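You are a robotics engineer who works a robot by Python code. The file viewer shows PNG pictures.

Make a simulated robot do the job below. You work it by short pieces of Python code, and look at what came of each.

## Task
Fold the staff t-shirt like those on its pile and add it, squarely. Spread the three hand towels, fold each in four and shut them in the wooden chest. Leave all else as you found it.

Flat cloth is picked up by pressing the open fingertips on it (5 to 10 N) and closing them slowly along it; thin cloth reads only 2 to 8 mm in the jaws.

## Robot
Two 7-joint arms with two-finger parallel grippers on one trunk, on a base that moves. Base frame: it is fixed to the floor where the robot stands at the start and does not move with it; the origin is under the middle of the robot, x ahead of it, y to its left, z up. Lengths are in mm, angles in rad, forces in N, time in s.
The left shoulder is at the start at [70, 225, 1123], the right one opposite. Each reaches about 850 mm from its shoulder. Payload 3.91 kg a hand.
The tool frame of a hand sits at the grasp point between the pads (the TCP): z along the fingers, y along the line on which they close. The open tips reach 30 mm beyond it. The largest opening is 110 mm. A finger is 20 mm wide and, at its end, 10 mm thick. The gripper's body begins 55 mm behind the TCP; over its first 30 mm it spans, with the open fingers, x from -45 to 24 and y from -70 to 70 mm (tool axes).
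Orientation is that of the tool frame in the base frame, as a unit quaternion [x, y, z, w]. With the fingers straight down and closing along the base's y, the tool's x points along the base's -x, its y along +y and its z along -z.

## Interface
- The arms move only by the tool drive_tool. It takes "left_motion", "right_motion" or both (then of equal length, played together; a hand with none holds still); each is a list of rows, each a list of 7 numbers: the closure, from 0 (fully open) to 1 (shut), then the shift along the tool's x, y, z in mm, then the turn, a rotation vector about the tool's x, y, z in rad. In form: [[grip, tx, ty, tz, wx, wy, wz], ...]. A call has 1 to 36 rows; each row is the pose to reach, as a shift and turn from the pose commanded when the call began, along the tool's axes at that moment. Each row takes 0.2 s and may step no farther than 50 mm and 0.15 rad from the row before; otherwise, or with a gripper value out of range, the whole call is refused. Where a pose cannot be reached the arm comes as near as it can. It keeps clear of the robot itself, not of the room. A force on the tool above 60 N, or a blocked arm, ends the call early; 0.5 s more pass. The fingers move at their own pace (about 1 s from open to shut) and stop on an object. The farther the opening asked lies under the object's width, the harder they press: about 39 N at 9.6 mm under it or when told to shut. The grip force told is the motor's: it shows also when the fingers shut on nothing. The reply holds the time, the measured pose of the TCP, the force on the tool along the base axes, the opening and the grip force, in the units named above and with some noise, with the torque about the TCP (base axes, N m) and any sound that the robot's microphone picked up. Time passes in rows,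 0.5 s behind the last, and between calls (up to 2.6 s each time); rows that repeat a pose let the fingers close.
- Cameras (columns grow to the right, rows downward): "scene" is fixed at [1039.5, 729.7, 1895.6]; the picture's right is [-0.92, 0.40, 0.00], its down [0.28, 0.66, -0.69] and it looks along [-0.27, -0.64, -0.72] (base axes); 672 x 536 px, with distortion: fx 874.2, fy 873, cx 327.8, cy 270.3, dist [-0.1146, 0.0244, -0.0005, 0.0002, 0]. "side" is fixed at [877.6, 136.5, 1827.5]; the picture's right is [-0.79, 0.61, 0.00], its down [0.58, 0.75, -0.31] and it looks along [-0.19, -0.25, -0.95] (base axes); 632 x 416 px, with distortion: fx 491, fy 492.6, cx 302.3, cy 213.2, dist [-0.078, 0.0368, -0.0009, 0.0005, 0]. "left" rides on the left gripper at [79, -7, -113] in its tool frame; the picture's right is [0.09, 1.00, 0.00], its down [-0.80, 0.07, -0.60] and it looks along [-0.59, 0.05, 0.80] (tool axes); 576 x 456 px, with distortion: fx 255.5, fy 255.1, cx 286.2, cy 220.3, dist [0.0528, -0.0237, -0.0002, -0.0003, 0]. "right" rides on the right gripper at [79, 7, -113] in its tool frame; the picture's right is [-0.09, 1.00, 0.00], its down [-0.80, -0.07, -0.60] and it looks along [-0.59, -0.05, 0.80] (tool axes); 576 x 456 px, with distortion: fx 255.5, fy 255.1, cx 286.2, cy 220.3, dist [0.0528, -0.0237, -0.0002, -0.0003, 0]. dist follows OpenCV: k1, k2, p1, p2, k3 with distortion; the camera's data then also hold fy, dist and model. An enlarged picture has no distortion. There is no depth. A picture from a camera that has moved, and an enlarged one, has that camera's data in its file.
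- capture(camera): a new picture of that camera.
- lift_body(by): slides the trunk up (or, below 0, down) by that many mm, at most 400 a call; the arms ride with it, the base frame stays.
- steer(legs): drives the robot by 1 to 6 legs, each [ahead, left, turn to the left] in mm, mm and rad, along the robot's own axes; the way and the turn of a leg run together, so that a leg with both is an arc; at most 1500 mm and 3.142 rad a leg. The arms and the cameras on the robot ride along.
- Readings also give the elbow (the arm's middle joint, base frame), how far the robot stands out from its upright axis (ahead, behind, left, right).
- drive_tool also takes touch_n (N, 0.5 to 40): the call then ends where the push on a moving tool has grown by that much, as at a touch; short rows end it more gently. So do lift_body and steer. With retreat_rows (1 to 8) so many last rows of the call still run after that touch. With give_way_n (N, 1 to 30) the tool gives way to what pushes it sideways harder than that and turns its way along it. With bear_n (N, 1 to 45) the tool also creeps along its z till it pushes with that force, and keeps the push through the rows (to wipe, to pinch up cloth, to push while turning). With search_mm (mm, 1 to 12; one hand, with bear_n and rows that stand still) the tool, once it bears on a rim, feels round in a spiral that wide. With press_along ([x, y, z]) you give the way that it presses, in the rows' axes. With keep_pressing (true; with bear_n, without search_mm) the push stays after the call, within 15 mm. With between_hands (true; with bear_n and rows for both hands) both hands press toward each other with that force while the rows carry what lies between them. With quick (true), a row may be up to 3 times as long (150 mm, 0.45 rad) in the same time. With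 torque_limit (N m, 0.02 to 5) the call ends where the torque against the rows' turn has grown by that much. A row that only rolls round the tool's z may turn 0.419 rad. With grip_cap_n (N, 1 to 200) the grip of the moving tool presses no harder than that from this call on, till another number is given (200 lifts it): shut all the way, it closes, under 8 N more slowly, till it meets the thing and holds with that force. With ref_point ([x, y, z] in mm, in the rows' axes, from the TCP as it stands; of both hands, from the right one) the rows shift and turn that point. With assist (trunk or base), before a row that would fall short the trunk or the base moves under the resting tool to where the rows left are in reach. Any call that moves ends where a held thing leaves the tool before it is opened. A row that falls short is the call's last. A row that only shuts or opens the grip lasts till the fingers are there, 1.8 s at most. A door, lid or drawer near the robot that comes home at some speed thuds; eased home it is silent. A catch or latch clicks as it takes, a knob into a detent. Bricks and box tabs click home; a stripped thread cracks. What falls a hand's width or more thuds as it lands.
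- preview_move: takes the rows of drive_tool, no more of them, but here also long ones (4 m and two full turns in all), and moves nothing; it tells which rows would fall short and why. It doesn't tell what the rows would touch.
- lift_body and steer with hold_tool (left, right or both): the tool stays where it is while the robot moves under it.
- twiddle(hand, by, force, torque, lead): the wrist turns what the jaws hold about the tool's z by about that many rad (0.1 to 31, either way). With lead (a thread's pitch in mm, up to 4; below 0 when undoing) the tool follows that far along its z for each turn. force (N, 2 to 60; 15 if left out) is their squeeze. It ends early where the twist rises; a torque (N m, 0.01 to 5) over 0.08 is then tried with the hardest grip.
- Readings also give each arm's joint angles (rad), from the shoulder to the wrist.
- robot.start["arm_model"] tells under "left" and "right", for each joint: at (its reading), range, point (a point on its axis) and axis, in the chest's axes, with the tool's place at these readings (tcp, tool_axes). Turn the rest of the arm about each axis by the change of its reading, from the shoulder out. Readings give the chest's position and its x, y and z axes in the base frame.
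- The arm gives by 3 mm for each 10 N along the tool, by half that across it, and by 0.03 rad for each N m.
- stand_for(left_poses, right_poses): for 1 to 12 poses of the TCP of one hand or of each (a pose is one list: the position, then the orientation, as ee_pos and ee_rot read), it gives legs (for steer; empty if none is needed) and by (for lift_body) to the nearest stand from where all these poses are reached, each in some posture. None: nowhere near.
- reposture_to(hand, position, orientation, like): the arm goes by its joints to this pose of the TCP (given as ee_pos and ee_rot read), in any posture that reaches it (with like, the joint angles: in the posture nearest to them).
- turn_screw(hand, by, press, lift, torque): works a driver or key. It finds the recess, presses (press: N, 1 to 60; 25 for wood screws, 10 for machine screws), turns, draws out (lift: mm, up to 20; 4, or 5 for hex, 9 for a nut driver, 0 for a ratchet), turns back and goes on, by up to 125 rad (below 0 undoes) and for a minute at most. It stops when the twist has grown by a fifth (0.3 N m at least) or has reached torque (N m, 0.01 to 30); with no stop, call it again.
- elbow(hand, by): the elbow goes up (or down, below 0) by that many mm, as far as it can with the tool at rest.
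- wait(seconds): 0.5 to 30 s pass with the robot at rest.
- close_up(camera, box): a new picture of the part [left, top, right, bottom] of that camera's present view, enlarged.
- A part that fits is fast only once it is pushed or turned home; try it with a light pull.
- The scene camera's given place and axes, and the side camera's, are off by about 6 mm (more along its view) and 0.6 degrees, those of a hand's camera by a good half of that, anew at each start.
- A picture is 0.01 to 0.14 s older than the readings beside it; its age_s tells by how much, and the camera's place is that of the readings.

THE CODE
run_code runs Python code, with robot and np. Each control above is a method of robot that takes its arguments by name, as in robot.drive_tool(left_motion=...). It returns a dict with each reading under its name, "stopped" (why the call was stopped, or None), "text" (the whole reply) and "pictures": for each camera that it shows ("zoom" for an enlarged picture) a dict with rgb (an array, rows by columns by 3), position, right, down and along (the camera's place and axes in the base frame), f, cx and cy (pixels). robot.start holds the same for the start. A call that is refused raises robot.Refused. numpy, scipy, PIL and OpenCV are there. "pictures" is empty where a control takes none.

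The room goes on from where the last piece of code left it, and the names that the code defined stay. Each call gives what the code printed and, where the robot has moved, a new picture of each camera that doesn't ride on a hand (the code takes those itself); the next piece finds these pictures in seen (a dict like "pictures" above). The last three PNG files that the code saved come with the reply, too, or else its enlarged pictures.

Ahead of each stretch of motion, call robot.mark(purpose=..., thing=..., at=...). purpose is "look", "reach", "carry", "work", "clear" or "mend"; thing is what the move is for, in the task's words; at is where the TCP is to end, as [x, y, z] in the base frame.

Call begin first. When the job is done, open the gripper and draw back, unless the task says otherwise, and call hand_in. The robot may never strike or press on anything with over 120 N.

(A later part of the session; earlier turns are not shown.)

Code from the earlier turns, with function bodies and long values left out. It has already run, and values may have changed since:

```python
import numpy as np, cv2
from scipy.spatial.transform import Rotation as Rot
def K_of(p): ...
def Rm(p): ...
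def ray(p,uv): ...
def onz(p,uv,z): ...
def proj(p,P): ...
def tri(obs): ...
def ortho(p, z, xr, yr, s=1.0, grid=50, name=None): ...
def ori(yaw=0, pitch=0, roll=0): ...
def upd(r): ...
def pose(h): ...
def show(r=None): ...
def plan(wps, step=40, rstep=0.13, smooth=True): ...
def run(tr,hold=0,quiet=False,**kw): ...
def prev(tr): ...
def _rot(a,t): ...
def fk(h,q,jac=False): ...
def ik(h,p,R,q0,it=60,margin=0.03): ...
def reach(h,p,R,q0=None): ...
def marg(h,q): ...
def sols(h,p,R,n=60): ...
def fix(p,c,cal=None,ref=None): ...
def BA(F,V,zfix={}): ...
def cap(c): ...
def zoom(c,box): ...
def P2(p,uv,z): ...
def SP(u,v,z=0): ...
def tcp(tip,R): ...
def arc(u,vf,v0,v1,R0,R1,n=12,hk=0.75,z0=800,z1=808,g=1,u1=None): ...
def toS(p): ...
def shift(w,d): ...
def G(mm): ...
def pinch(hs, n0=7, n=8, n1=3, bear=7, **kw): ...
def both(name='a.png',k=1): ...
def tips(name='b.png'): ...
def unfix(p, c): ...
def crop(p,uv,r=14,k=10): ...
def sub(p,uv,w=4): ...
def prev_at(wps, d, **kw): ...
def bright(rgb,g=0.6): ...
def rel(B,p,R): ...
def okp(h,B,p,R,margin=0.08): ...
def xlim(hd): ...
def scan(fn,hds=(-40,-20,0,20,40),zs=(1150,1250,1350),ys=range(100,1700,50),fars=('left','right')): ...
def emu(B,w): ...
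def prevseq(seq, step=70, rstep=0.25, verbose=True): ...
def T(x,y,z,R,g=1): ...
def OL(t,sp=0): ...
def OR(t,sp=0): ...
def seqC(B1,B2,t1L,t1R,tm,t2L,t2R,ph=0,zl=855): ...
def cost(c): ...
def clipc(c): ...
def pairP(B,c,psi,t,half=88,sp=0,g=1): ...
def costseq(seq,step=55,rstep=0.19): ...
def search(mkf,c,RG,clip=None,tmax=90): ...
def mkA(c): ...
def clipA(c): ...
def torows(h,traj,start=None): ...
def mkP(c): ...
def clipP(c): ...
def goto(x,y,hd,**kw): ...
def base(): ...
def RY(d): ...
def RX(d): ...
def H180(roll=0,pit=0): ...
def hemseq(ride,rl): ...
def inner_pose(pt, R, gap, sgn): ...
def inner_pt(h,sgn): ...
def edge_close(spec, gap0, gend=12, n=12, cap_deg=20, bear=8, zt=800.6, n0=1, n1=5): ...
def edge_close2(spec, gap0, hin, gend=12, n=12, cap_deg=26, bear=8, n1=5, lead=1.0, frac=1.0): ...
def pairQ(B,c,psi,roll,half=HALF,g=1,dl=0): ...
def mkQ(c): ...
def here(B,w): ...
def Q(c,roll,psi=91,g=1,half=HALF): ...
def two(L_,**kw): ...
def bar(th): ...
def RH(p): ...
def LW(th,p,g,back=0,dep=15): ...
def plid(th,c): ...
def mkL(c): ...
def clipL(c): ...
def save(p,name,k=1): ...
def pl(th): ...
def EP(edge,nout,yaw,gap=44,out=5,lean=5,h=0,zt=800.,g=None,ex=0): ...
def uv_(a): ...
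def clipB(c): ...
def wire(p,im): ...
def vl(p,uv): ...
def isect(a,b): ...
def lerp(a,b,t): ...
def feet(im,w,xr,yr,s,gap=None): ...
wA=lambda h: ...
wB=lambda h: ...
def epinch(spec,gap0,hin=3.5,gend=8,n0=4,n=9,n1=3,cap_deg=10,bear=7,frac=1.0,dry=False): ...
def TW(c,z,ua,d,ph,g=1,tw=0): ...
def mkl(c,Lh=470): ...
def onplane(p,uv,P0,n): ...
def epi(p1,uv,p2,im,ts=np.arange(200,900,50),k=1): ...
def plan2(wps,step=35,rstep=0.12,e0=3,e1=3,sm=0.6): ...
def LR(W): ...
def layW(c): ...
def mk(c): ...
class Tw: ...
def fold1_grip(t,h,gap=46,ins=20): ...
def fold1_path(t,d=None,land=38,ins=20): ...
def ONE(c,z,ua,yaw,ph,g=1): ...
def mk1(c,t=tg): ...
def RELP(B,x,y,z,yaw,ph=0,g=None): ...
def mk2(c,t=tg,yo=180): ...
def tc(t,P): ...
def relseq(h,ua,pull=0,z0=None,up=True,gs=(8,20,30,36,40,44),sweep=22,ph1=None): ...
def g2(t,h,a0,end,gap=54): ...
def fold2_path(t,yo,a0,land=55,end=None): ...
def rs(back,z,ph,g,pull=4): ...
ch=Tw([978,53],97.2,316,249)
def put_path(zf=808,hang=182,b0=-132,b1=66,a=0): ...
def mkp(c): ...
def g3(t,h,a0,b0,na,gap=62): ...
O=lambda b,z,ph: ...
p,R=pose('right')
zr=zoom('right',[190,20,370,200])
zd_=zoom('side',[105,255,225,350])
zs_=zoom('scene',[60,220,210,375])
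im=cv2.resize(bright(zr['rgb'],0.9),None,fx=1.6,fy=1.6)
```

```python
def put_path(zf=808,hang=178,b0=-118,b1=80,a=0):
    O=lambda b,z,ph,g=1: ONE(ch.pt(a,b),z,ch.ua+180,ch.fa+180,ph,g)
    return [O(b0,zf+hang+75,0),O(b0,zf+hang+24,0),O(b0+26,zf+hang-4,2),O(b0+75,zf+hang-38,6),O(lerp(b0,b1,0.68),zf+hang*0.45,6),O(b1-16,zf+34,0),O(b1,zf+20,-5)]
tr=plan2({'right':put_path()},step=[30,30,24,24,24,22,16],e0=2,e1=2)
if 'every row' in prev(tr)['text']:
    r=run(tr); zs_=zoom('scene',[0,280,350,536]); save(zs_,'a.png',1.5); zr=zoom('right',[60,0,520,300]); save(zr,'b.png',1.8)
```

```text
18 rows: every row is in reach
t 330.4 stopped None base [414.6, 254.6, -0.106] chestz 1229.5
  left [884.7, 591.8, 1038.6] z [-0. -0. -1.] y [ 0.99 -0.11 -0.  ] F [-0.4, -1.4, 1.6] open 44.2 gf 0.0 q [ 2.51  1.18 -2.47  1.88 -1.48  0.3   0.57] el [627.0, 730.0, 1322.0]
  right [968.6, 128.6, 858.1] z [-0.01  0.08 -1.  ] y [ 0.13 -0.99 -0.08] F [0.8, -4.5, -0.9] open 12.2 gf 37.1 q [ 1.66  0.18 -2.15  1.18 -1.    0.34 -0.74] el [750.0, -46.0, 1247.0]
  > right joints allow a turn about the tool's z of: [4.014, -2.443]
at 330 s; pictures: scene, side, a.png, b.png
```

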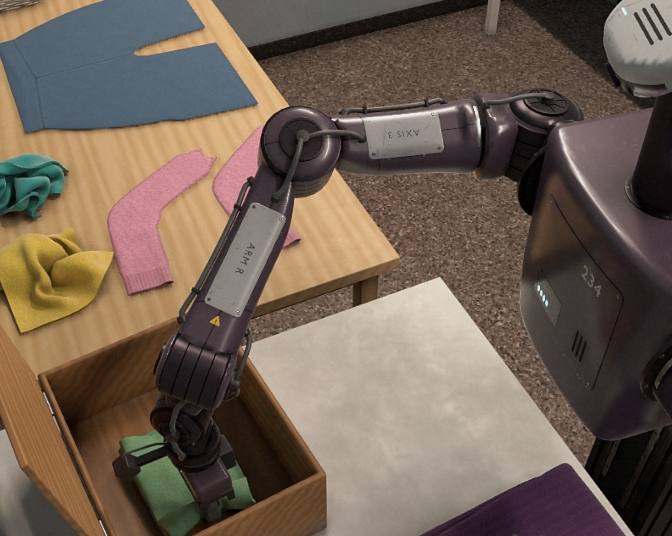

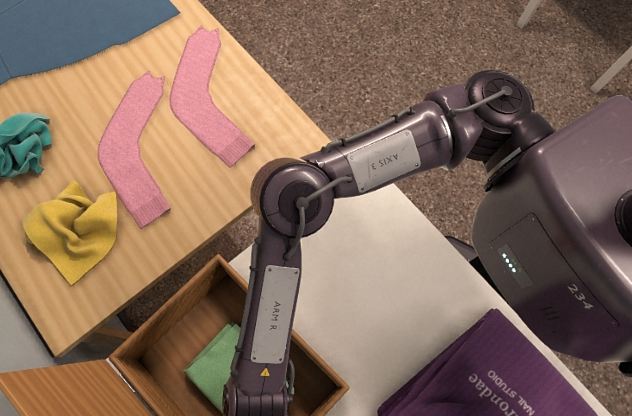

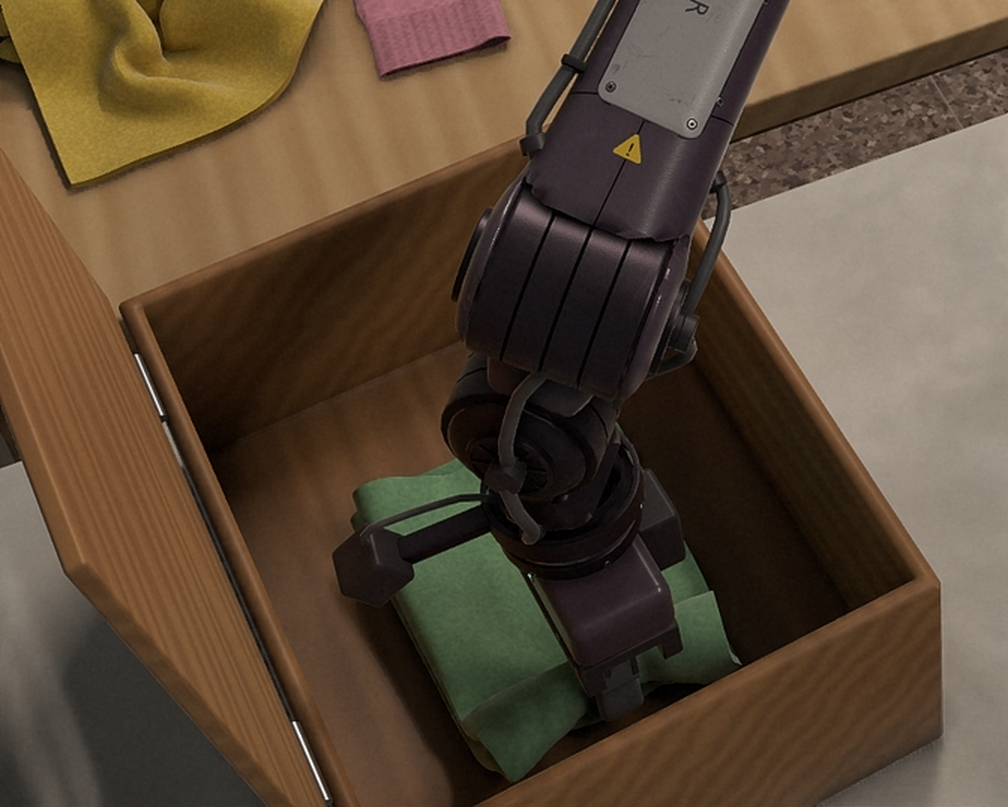

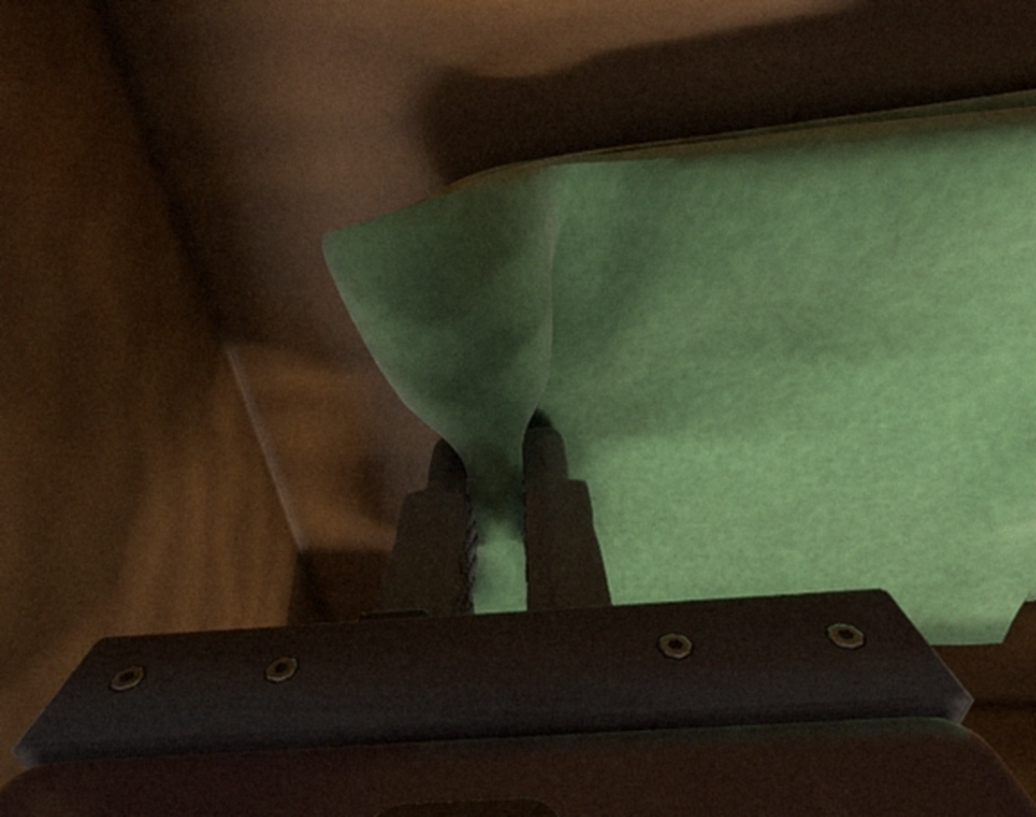

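```python
def put_rel(zf=808,b1=80,a=0):
    O=lambda b,z,ph,g=1: ONE(ch.pt(a,b),z,ch.ua+180,ch.fa+180,ph,g)
    return [O(b1,zf+23,-5,G(18)),O(b1+2,zf+26,-6,G(32)),O(b1+6,zf+32,-7,G(46)),O(b1+8,zf+44,-6,G(54)),O(b1+8,zf+70,-4,G(54)),O(b1+6,zf+110,-2,G(50)),O(b1+4,zf+155,0,G(46)),O(b1+4,zf+195,0,G(46)),O(b1+4,zf+215,0,G(46))]
robot.mark(purpose='clear',thing='green hand towel',at=[968,135,1050])
tr={'right':put_rel()}
if 'every row' in prev(tr)['text']:
    r=run(tr); zs_=zoom('scene',[60,380,300,536]); save(bright(zs_['rgb'],0.8),'a.png',1.5); zr=zoom('right',[170,20,450,240]); save(bright(zr['rgb'],0.8),'b.png',1.8)
```

```text
9 rows: every row is in reach
t 333.3 stopped None base [414.6, 254.6, -0.104] chestz 1230.0
  left [884.8, 592.2, 1038.4] z [-0. -0. -1.] y [ 0.99 -0.11 -0.  ] F [-0.9, -0.7, 1.3] open 44.2 gf 0.0 q [ 2.51  1.18 -2.47  1.88 -1.47  0.3   0.57] el [628.0, 730.0, 1323.0]
  right [968.3, 136.5, 1053.2] z [-0.    0.01 -1.  ] y [ 0.12 -0.99 -0.01] F [2.2, -2.3, -2.1] open 45.6 gf 0.2 q [ 2.08  0.14 -2.12  1.27 -1.26  0.62 -0.71] el [721.0, -31.0, 1366.0]
  > right joints allow a turn about the tool's z of: [3.84, -2.618]
at 333 s; pictures: scene, side, a.png, b.png
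```

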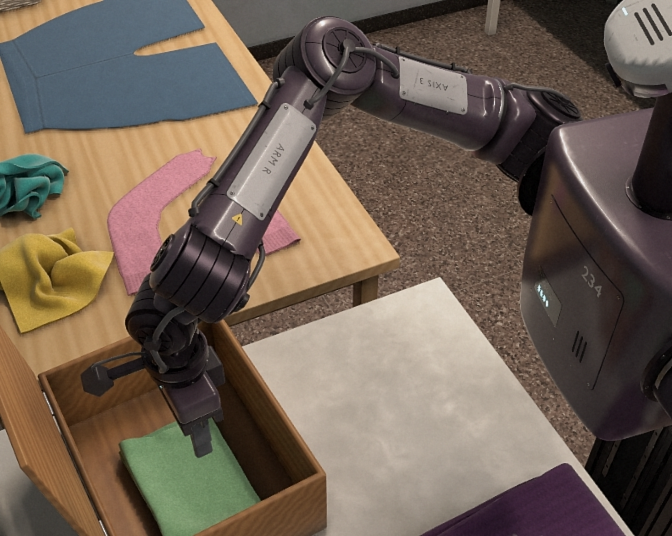

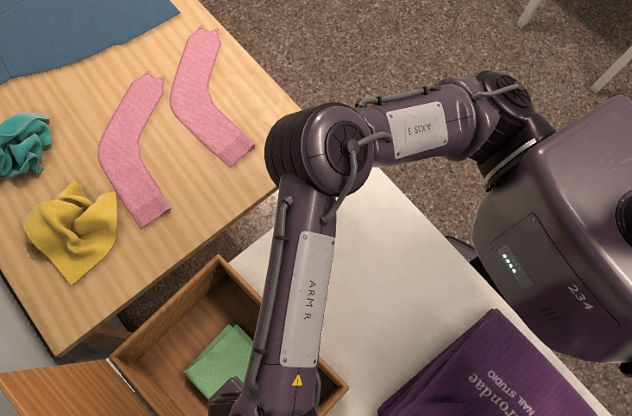

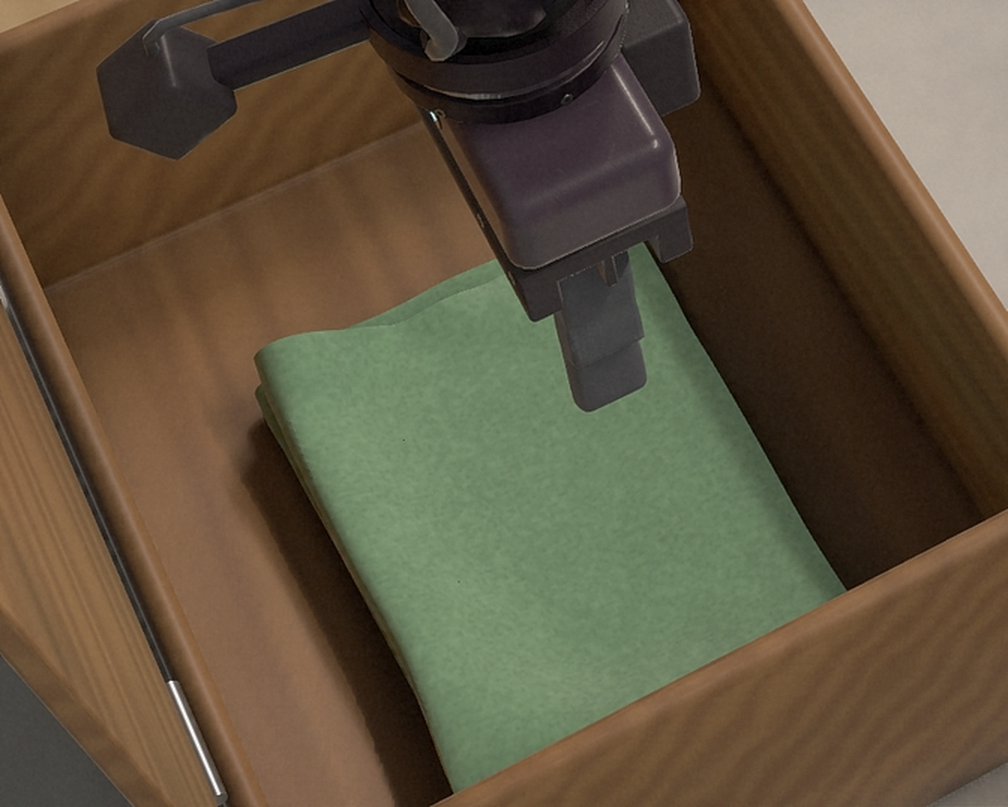

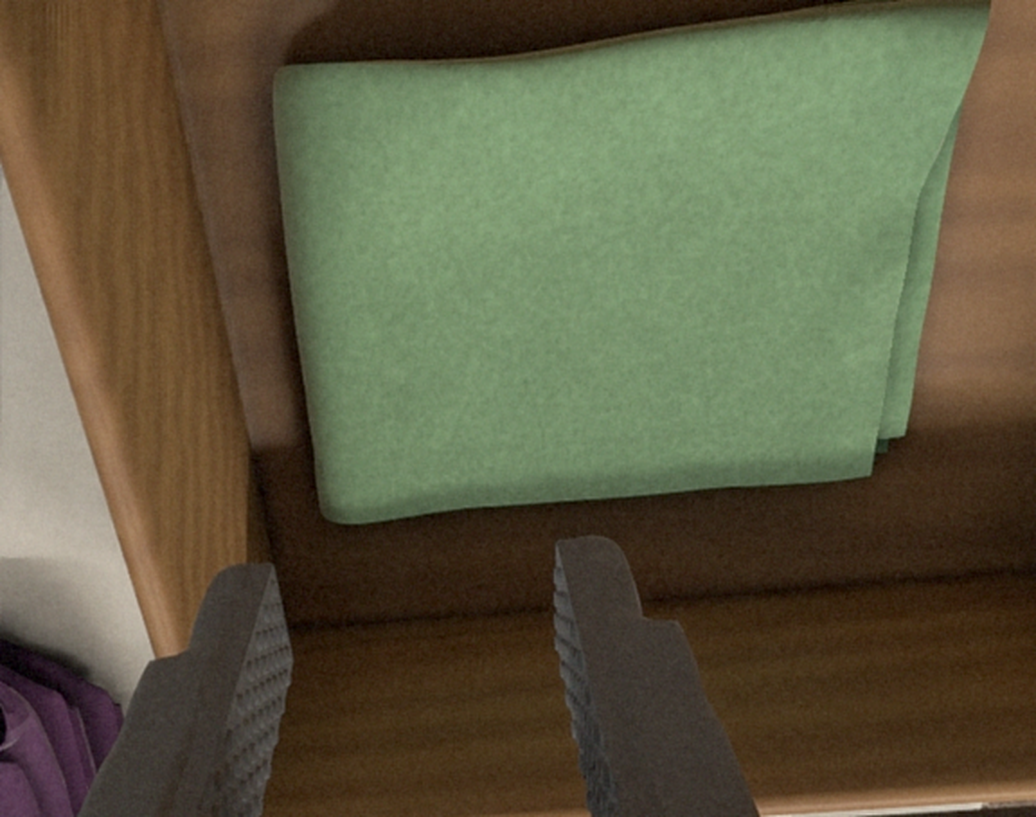

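```python
print(tc(ch,onz(zr,np.array([[276,70],[325,520],[870,475],[990,8],[905,436]])/1.8,828)))
ys=zoom('scene',[0,215,130,340]); yd=zoom('side',[10,165,130,295]); ts_=zoom('scene',[0,135,100,230]); td=zoom('side',[0,100,80,190])
def sweep(p1,p2,xr,yr,zs,s=2,win=15):
    best=None;bz=None
    for z in zs:
        A=cv2.cvtColor(ortho(p1,z,xr,yr,s,0),cv2.COLOR_RGB2GRAY).astype(np.float32); Bm=cv2.cvtColor(ortho(p2,z,xr,yr,s,0),cv2.COLOR_RGB2GRAY).astype(np.float32)
        A=cv2.GaussianBlur(A,(0,0),1)-cv2.GaussianBlur(A,(0,0),5); Bm=cv2.GaussianBlur(Bm,(0,0),1)-cv2.GaussianBlur(Bm,(0,0),5)
        f=lambda x:cv2.GaussianBlur(x,(0,0),win/2)
        c=f(A*Bm)/np.sqrt(f(A*A)*f(Bm*Bm)+1e-3)
        if best is None: best=c; bz=np.full(c.shape,z,float)
        else: m=c>best; best[m]=c[m]; bz[m]=z
    return bz,best
def showh(bz,best,z0=800,z1=900,th=0.5):
    im=cv2.applyColorMap(np.uint8(np.clip((bz-z0)/(z1-z0),0,1)*255),cv2.COLORMAP_JET)[:,:,::-1].copy(); im[best<th]=0; return im
xr=(950,1210); yr=(-540,-290); bz,bs=sweep(ys,yd,xr,yr,np.arange(798,900,1.0))
save(np.hstack([ortho(yd,830,xr,yr,2,50),showh(bz,bs)]),'a.png',1.3)
xr=(970,1210); yr=(-790,-560); bz2,bs2=sweep(ts_,td,xr,yr,np.arange(798,900,1.0))
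save(np.hstack([ortho(td,840,xr,yr,2,50),showh(bz2,bs2)]),'b.png',1.3); save(ts_,'c.png',1.5)
```

```text
[[ 75.4 122.8]
 [-64.  130.6]
 [-64.2 -70.6]
 [ 71.2 -79.6]
 [-50.6 -80.4]]
at 333 s; pictures: a.png, b.png, c.png
```

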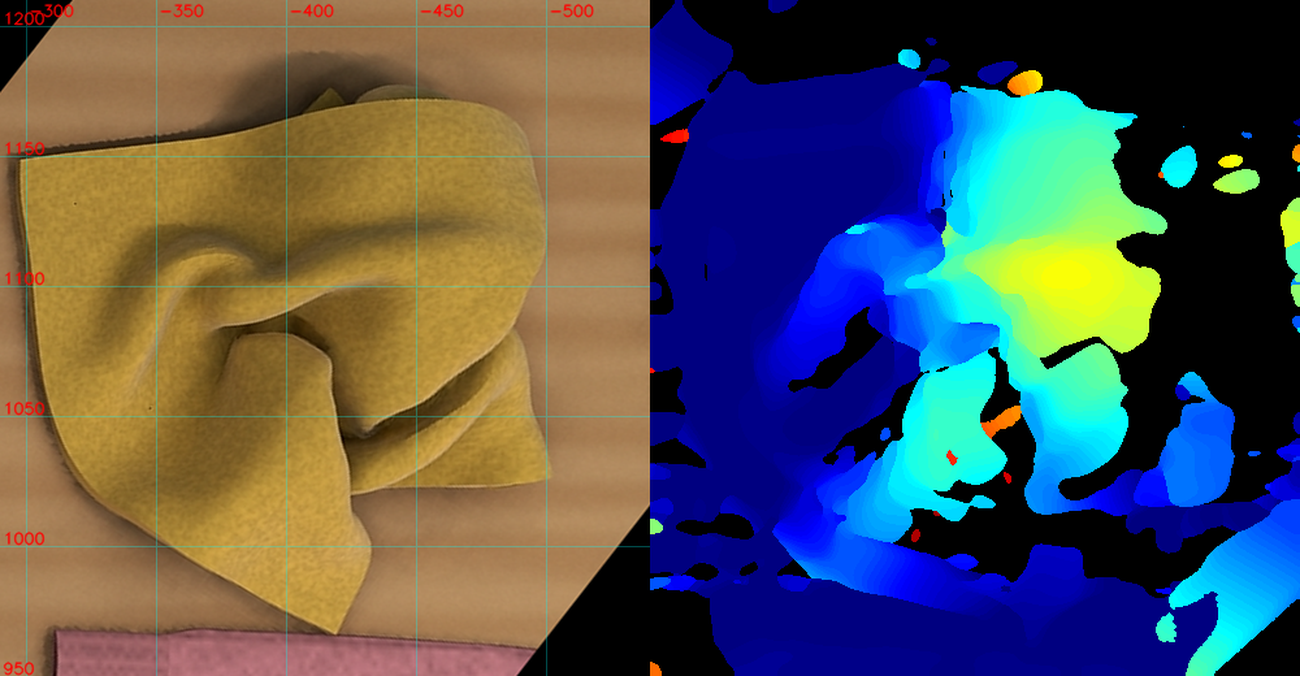

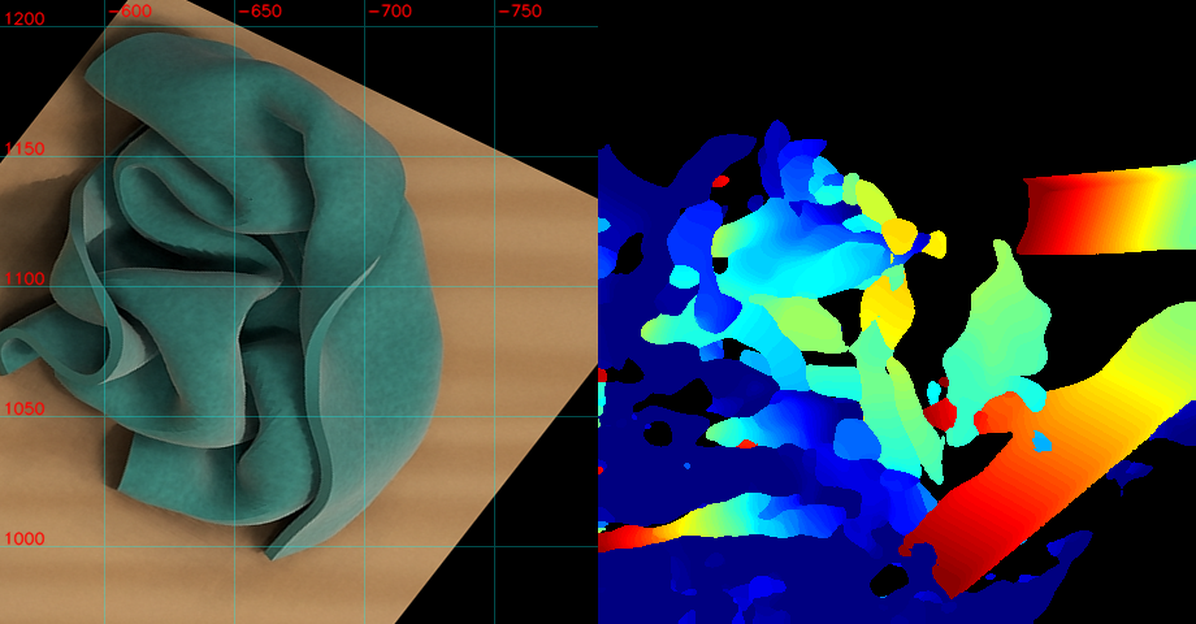

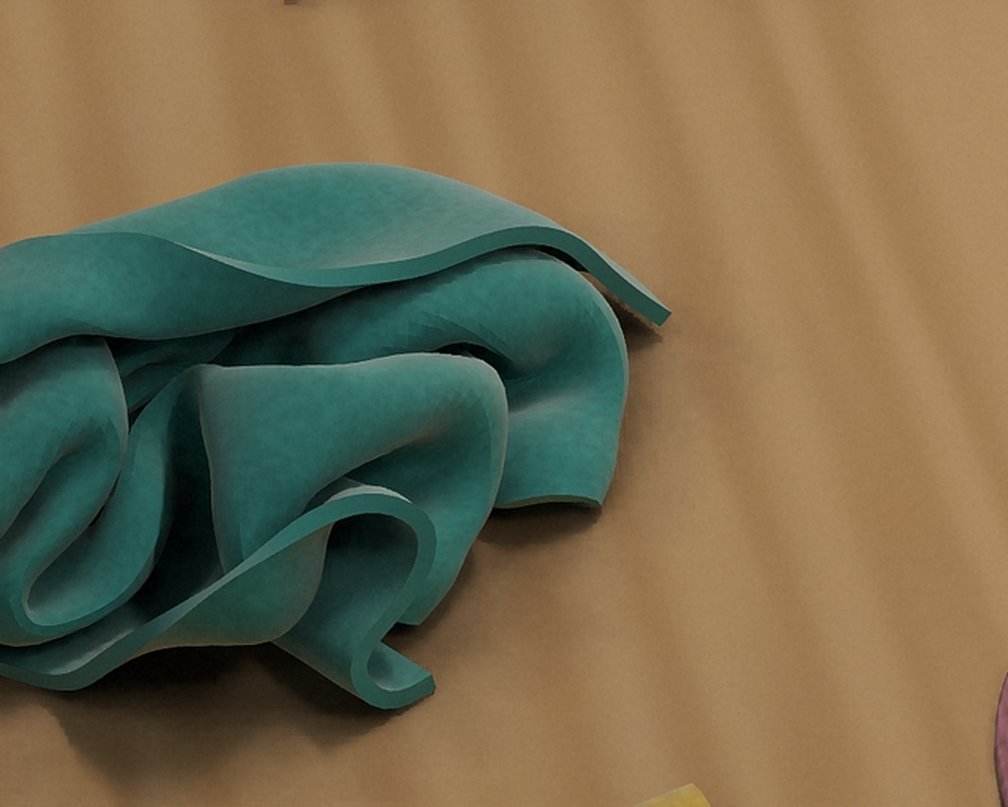

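```python
def legs_to(pts):
    B=base()[:3]; legs=[]; worst=1e9
    for x,y,hd in pts:
        th=np.radians(hd-B[2]); d=Rot.from_euler('z',-B[2],degrees=True).apply([x-B[0],y-B[1],0])[:2]
        V=lambda t:np.array([[np.sin(t),-(1-np.cos(t))],[1-np.cos(t),np.sin(t)]])/t if abs(t)>1e-5 else np.eye(2)
        d=np.linalg.solve(V(th),d); legs.append([float(d[0]),float(d[1]),float(th)])
        for s in np.linspace(0,1,21):
            q=np.array(B[:2])+Rot.from_euler('z',B[2],degrees=True).apply(np.r_[V(th*s)@d*s,0])[:2]; h=B[2]+np.degrees(th*s)
            edge=np.interp(q[1],[-157,240,930,1300],[459,448,425,415])
            col=max(q[0]-55*np.cos(np.radians(h))+45*abs(np.sin(np.radians(h))),q[0]-80*np.cos(np.radians(h))+100*abs(np.sin(np.radians(h))))
            worst=min(worst,edge-col)
        B=(x,y,hd)
    return legs,worst
def drive(pts):
    legs,w=legs_to(pts); print('clearance',round(w)); assert w>25
    r=upd(robot.steer(legs=legs)); show(r); return r
BP=(335,1050,50,1230)
for pts in([BP[:3]],[(300,640,20),BP[:3]],[(320,400,50),BP[:3]]): print(legs_to(pts)[1])
pA=lambda h:EP([647,1361],uv_(-103),77+90,gap=44,h=h); pB=lambda h:EP([481,1421],uv_(-110),70-90,gap=44,h=h)
print(costseq([(BP,pB(200),pA(200)),(BP,pB(-5),pA(-5))]))
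el=emu(BP,pB(200)); er=emu(BP,pA(200)); print(el[0],er[0])
tr=plan2({'left':[el],'right':[er]},step=42,rstep=0.135,e0=2,e1=2); prev(tr)
```

```text
-7.02294971214792
61.5753212197821
61.5753212197821
0
[ 821.53232847  345.82577985 1032.239046  ] [ 862.47498762  175.91937806 1032.239046  ]
12 rows: every row is in reach
at 333 s; pictures: scene, side
```

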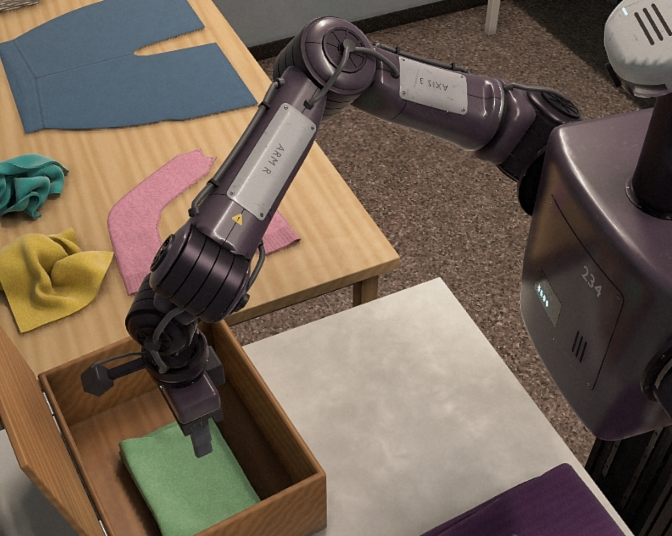

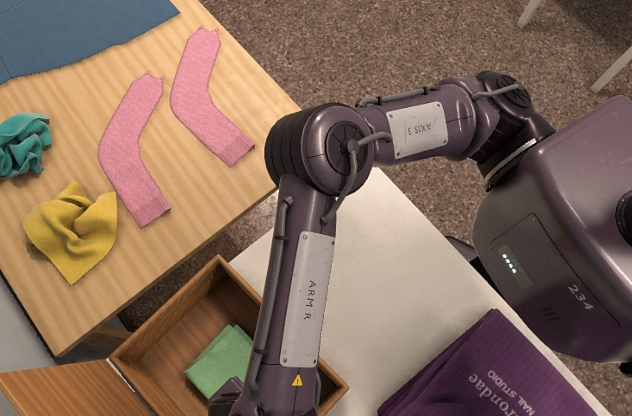

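```python
robot.mark(purpose='reach',thing='pink hand towel',at=[647,1375,830])
r=run(tr,quiet=True)
drive([(305,640,20),BP[:3]])
a,b=both('a.png',1.3); pk1=(a,b)
xr=(400,1000); yr=(1300,1720)
save(np.hstack([ortho(a,804,xr,yr,1.7,50),ortho(b,804,xr,yr,1.7,50)]),'b.png')
```

```text
clearance 62
t 342.1 stopped None base [333.5, 1049.1, 0.869] chestz 1230.6
  left [482.9, 1436.9, 1031.7] z [ 0.03  0.08 -1.  ] y [0.34 0.94 0.08] F [1.1, -1.5, 0.5] open 44.2 gf 0.1 q [ 2.25  0.64 -2.07  2.21 -1.23  0.3   1.85] el [213.0, 1506.0, 1381.0]
  right [648.1, 1376.7, 1032.1] z [ 0.02  0.08 -1.  ] y [-0.22 -0.97 -0.09] F [0.5, 0.8, -3.2] open 45.6 gf 0.0 q [ 2.04  0.34 -1.9   1.82 -1.25  0.31  1.01] el [782.0, 1104.0, 1355.0]
at 342 s; pictures: scene, side, a.png, b.png
```

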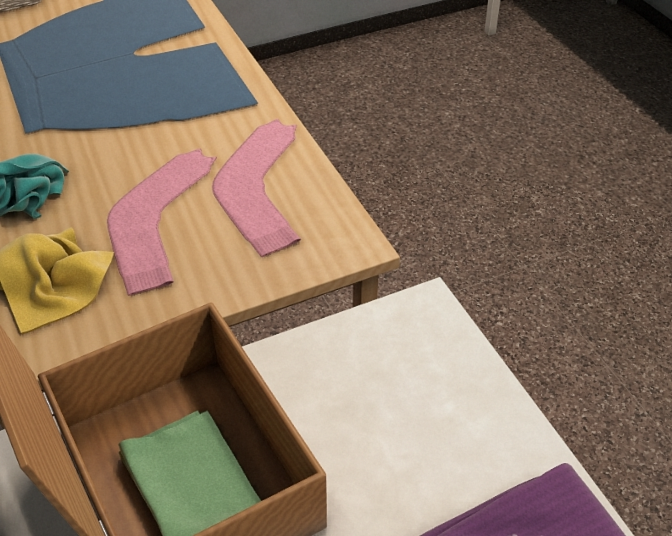

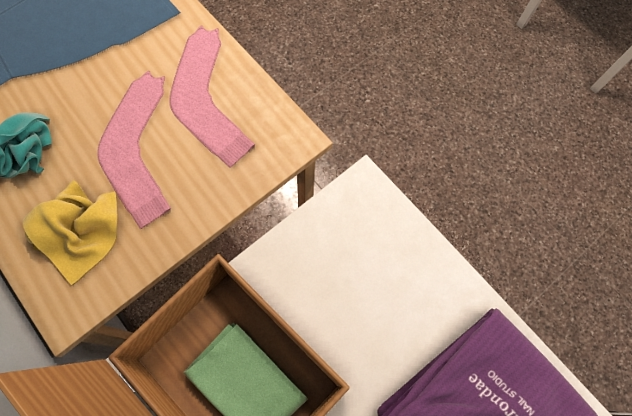

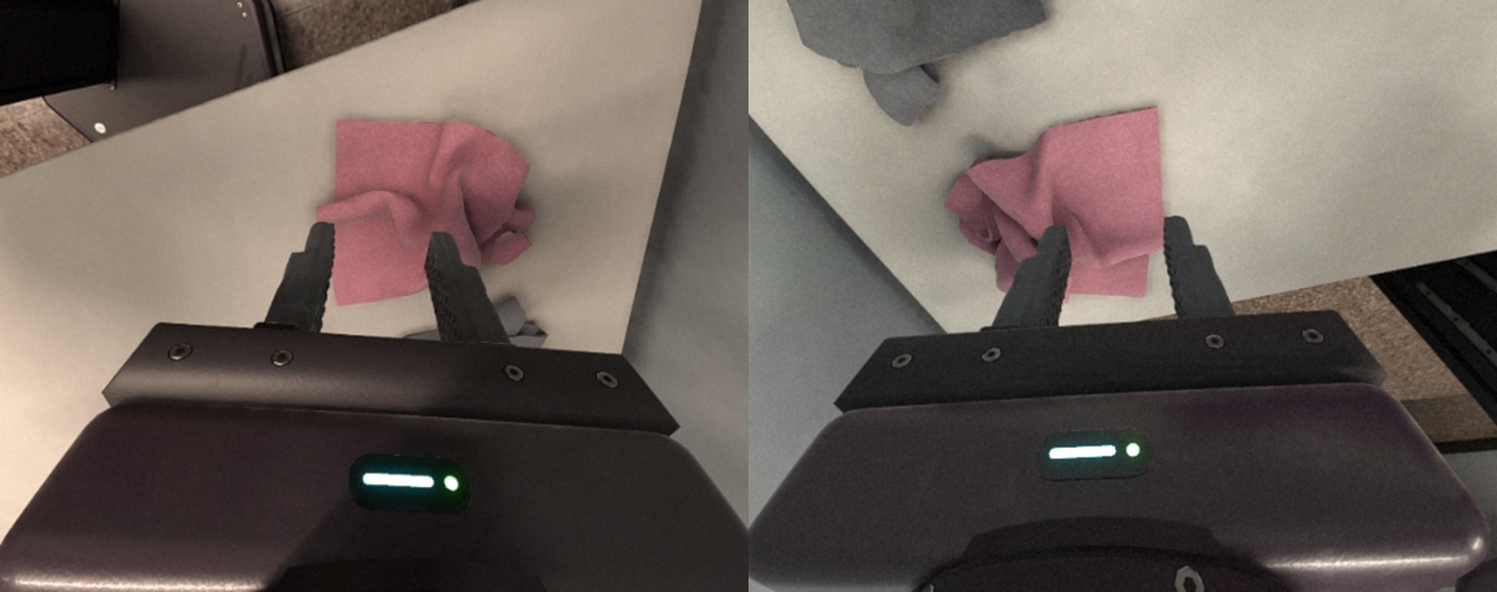

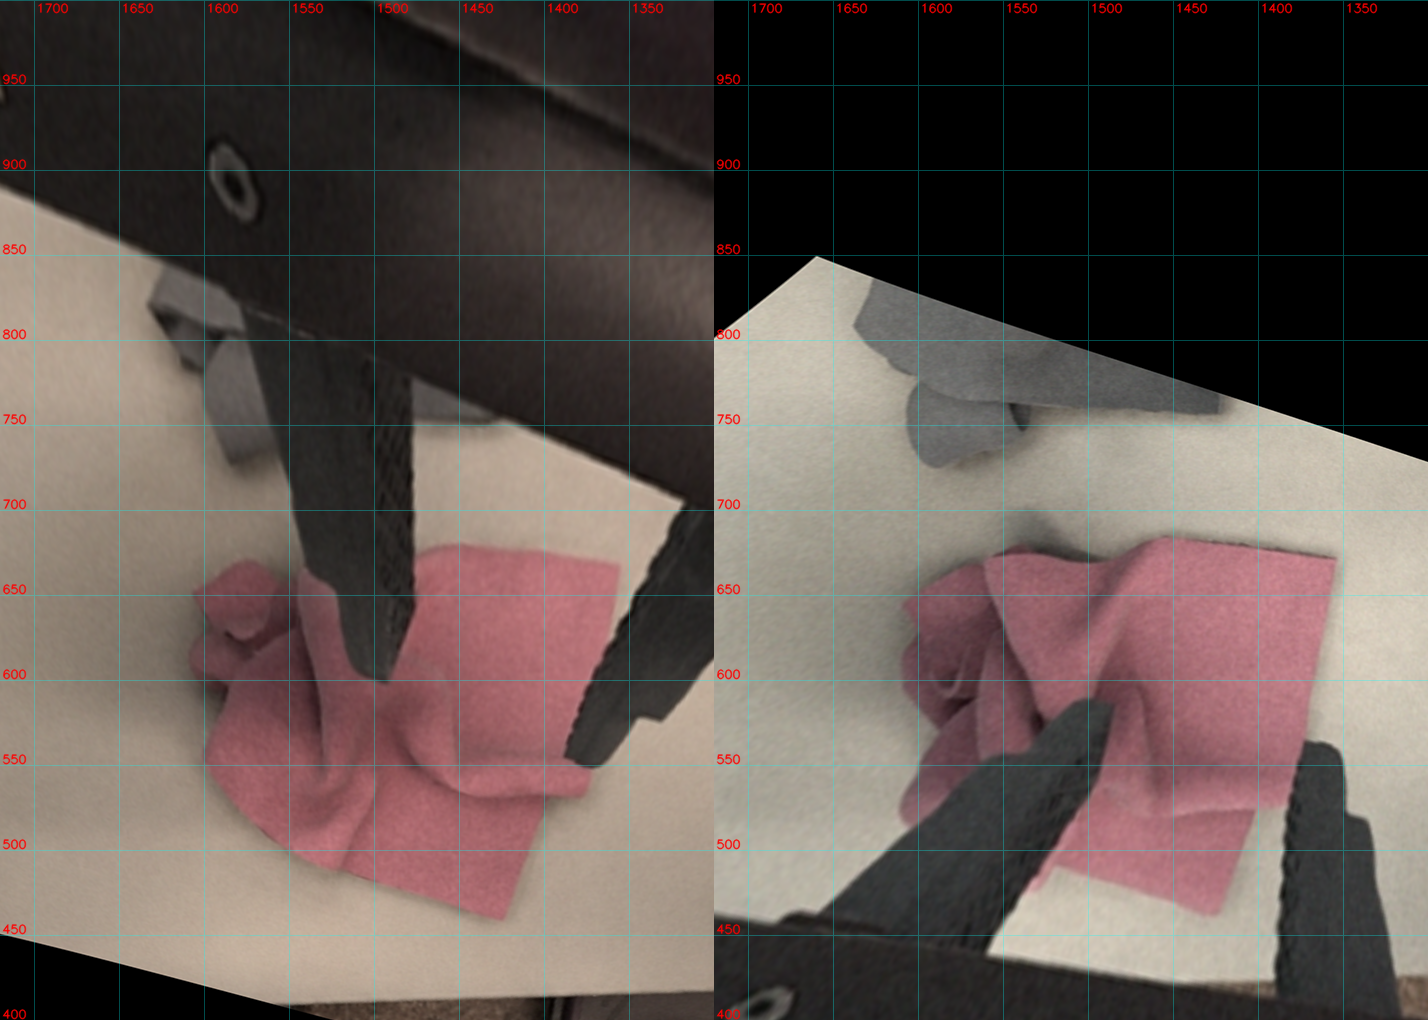

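```python
pa_=zoom('left',[230,75,430,245]); pb_=zoom('right',[140,70,340,240])
save(bright(pa_['rgb'],0.8),'a.png',2); save(bright(pb_['rgb'],0.8),'b.png',2)
xr=(440,720); yr=(1330,1640); bz,bs=sweep(pa_,pb_,xr,yr,np.arange(798,890,1.0),win=11)
save(np.hstack([ortho(pa_,815,xr,yr,2,50),showh(bz,bs,th=0.45)]),'c.png',1.2)
```

```text
at 342 s; pictures: a.png, b.png, c.png
```

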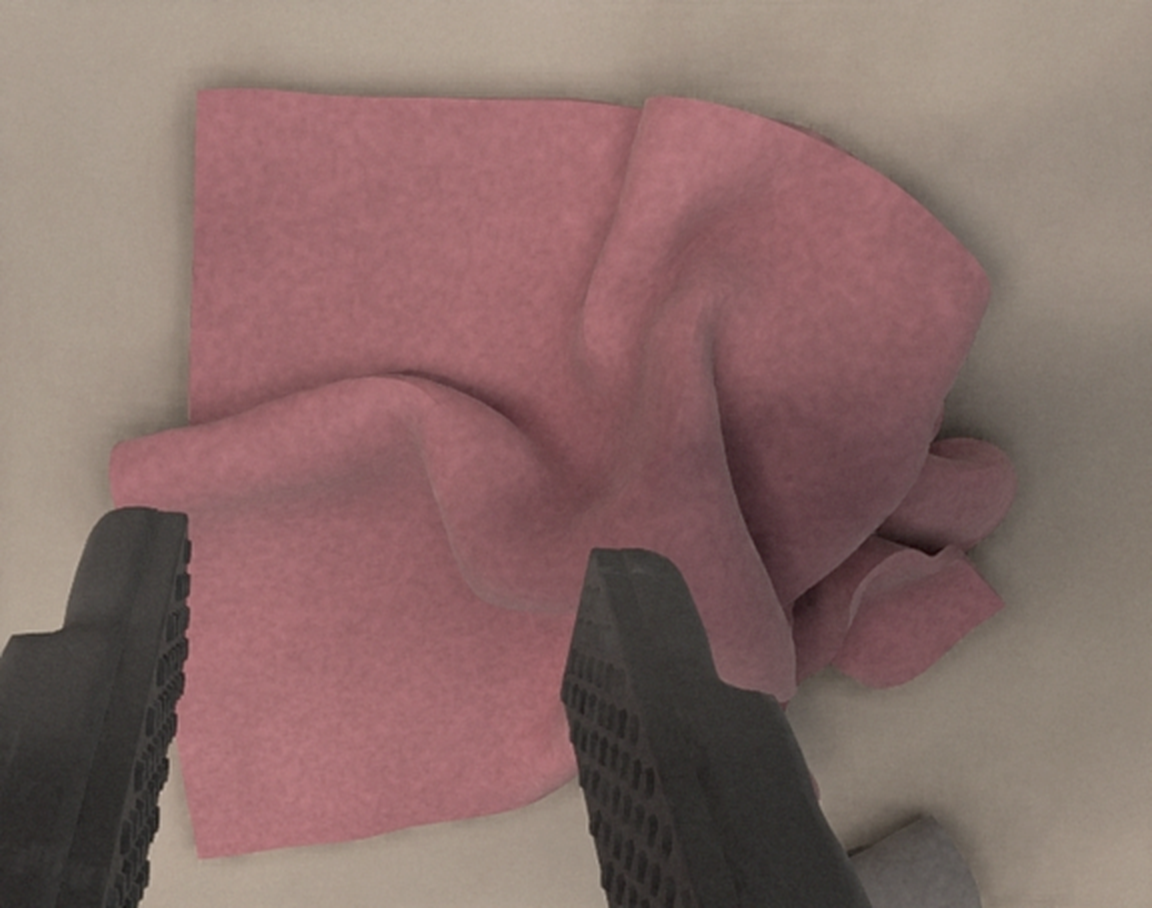

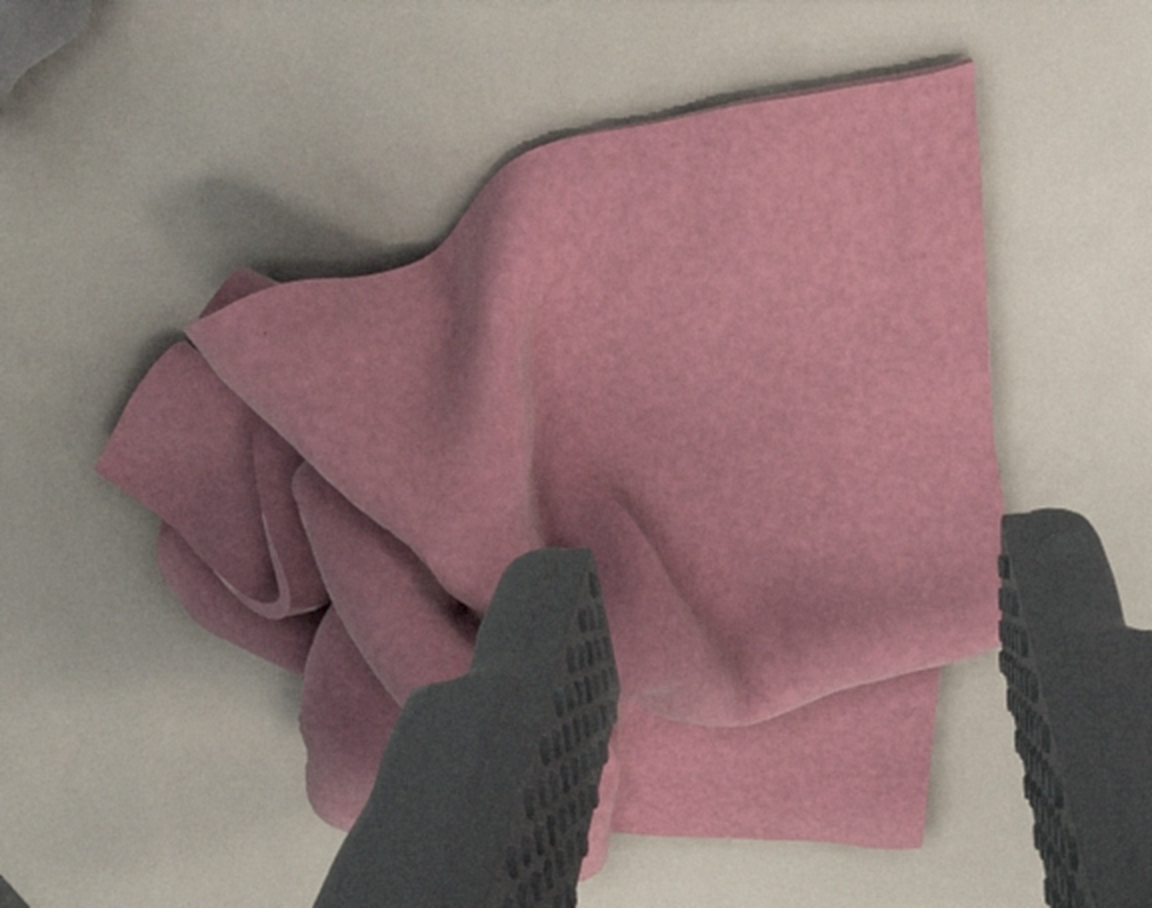

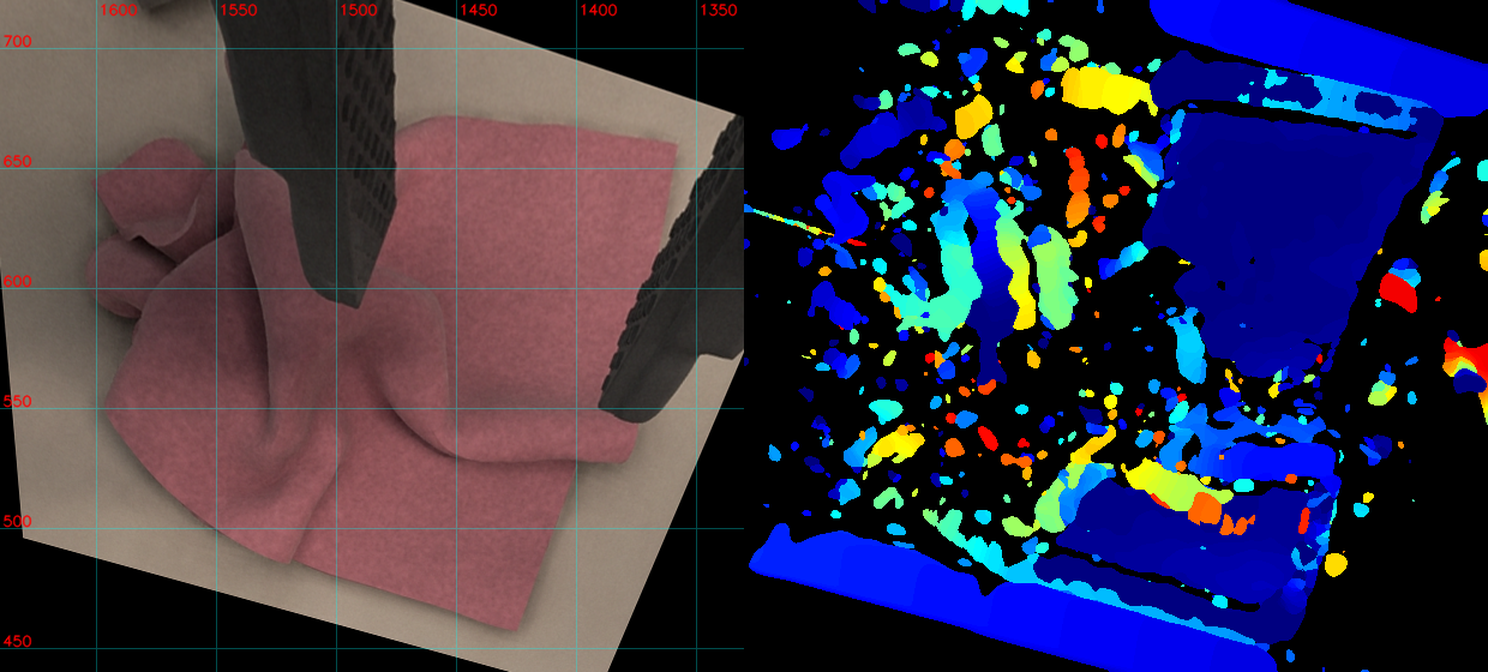

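```python
print(onz(pb_,np.array([[972,63],[985,300]])/2,804.5),onz(pa_,np.array([[199,92],[192,300]])/2,804.5))
pA=lambda h:EP([651.5,1358.5],uv_(-101.5),78.5+90,gap=44,h=h); pB=lambda h:EP([478.5,1417.5],uv_(-109),71-90,gap=44,h=h)
tr=plan2({'left':[pB(2)],'right':[pA(2)]},step=40,e0=1,e1=4)
if 'every row' in prev(tr)['text']:
    r=run(tr); tips('a.png'); epinch({'left':1,'right':-1},44,dry=True)
```

```text
[[ 670.63282271 1353.7382279   804.5       ]
 [ 620.18817745 1363.33247158  804.5       ]] [[ 459.53232763 1424.72508336  804.5       ]
 [ 502.52417952 1408.67676799  804.5       ]]
8 rows: every row is in reach
t 345.5 stopped None base [333.5, 1049.1, 0.869] chestz 1231.1
  left [483.2, 1431.4, 834.3] z [ 0.03  0.08 -1.  ] y [0.32 0.94 0.09] F [-1.0, 0.3, 1.4] open 44.2 gf 0.1 q [ 1.7   0.55 -2.2   2.   -1.02 -0.22  1.76] el [270.0, 1539.0, 1253.0]
  right [655.0, 1373.5, 834.8] z [ 0.02  0.08 -1.  ] y [-0.2  -0.98 -0.09] F [2.5, 1.3, 0.5] open 43.5 gf 0.2 q [ 1.66  0.25 -2.13  1.66 -0.97 -0.03  0.9 ] el [785.0, 1144.0, 1248.0]
  > left joints allow a turn about the tool's z of: [4.887, -1.396]
  > right joints allow a turn about the tool's z of: [2.269, -4.189]
every row is in reach
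at 346 s; pictures: scene, side, a.png
```

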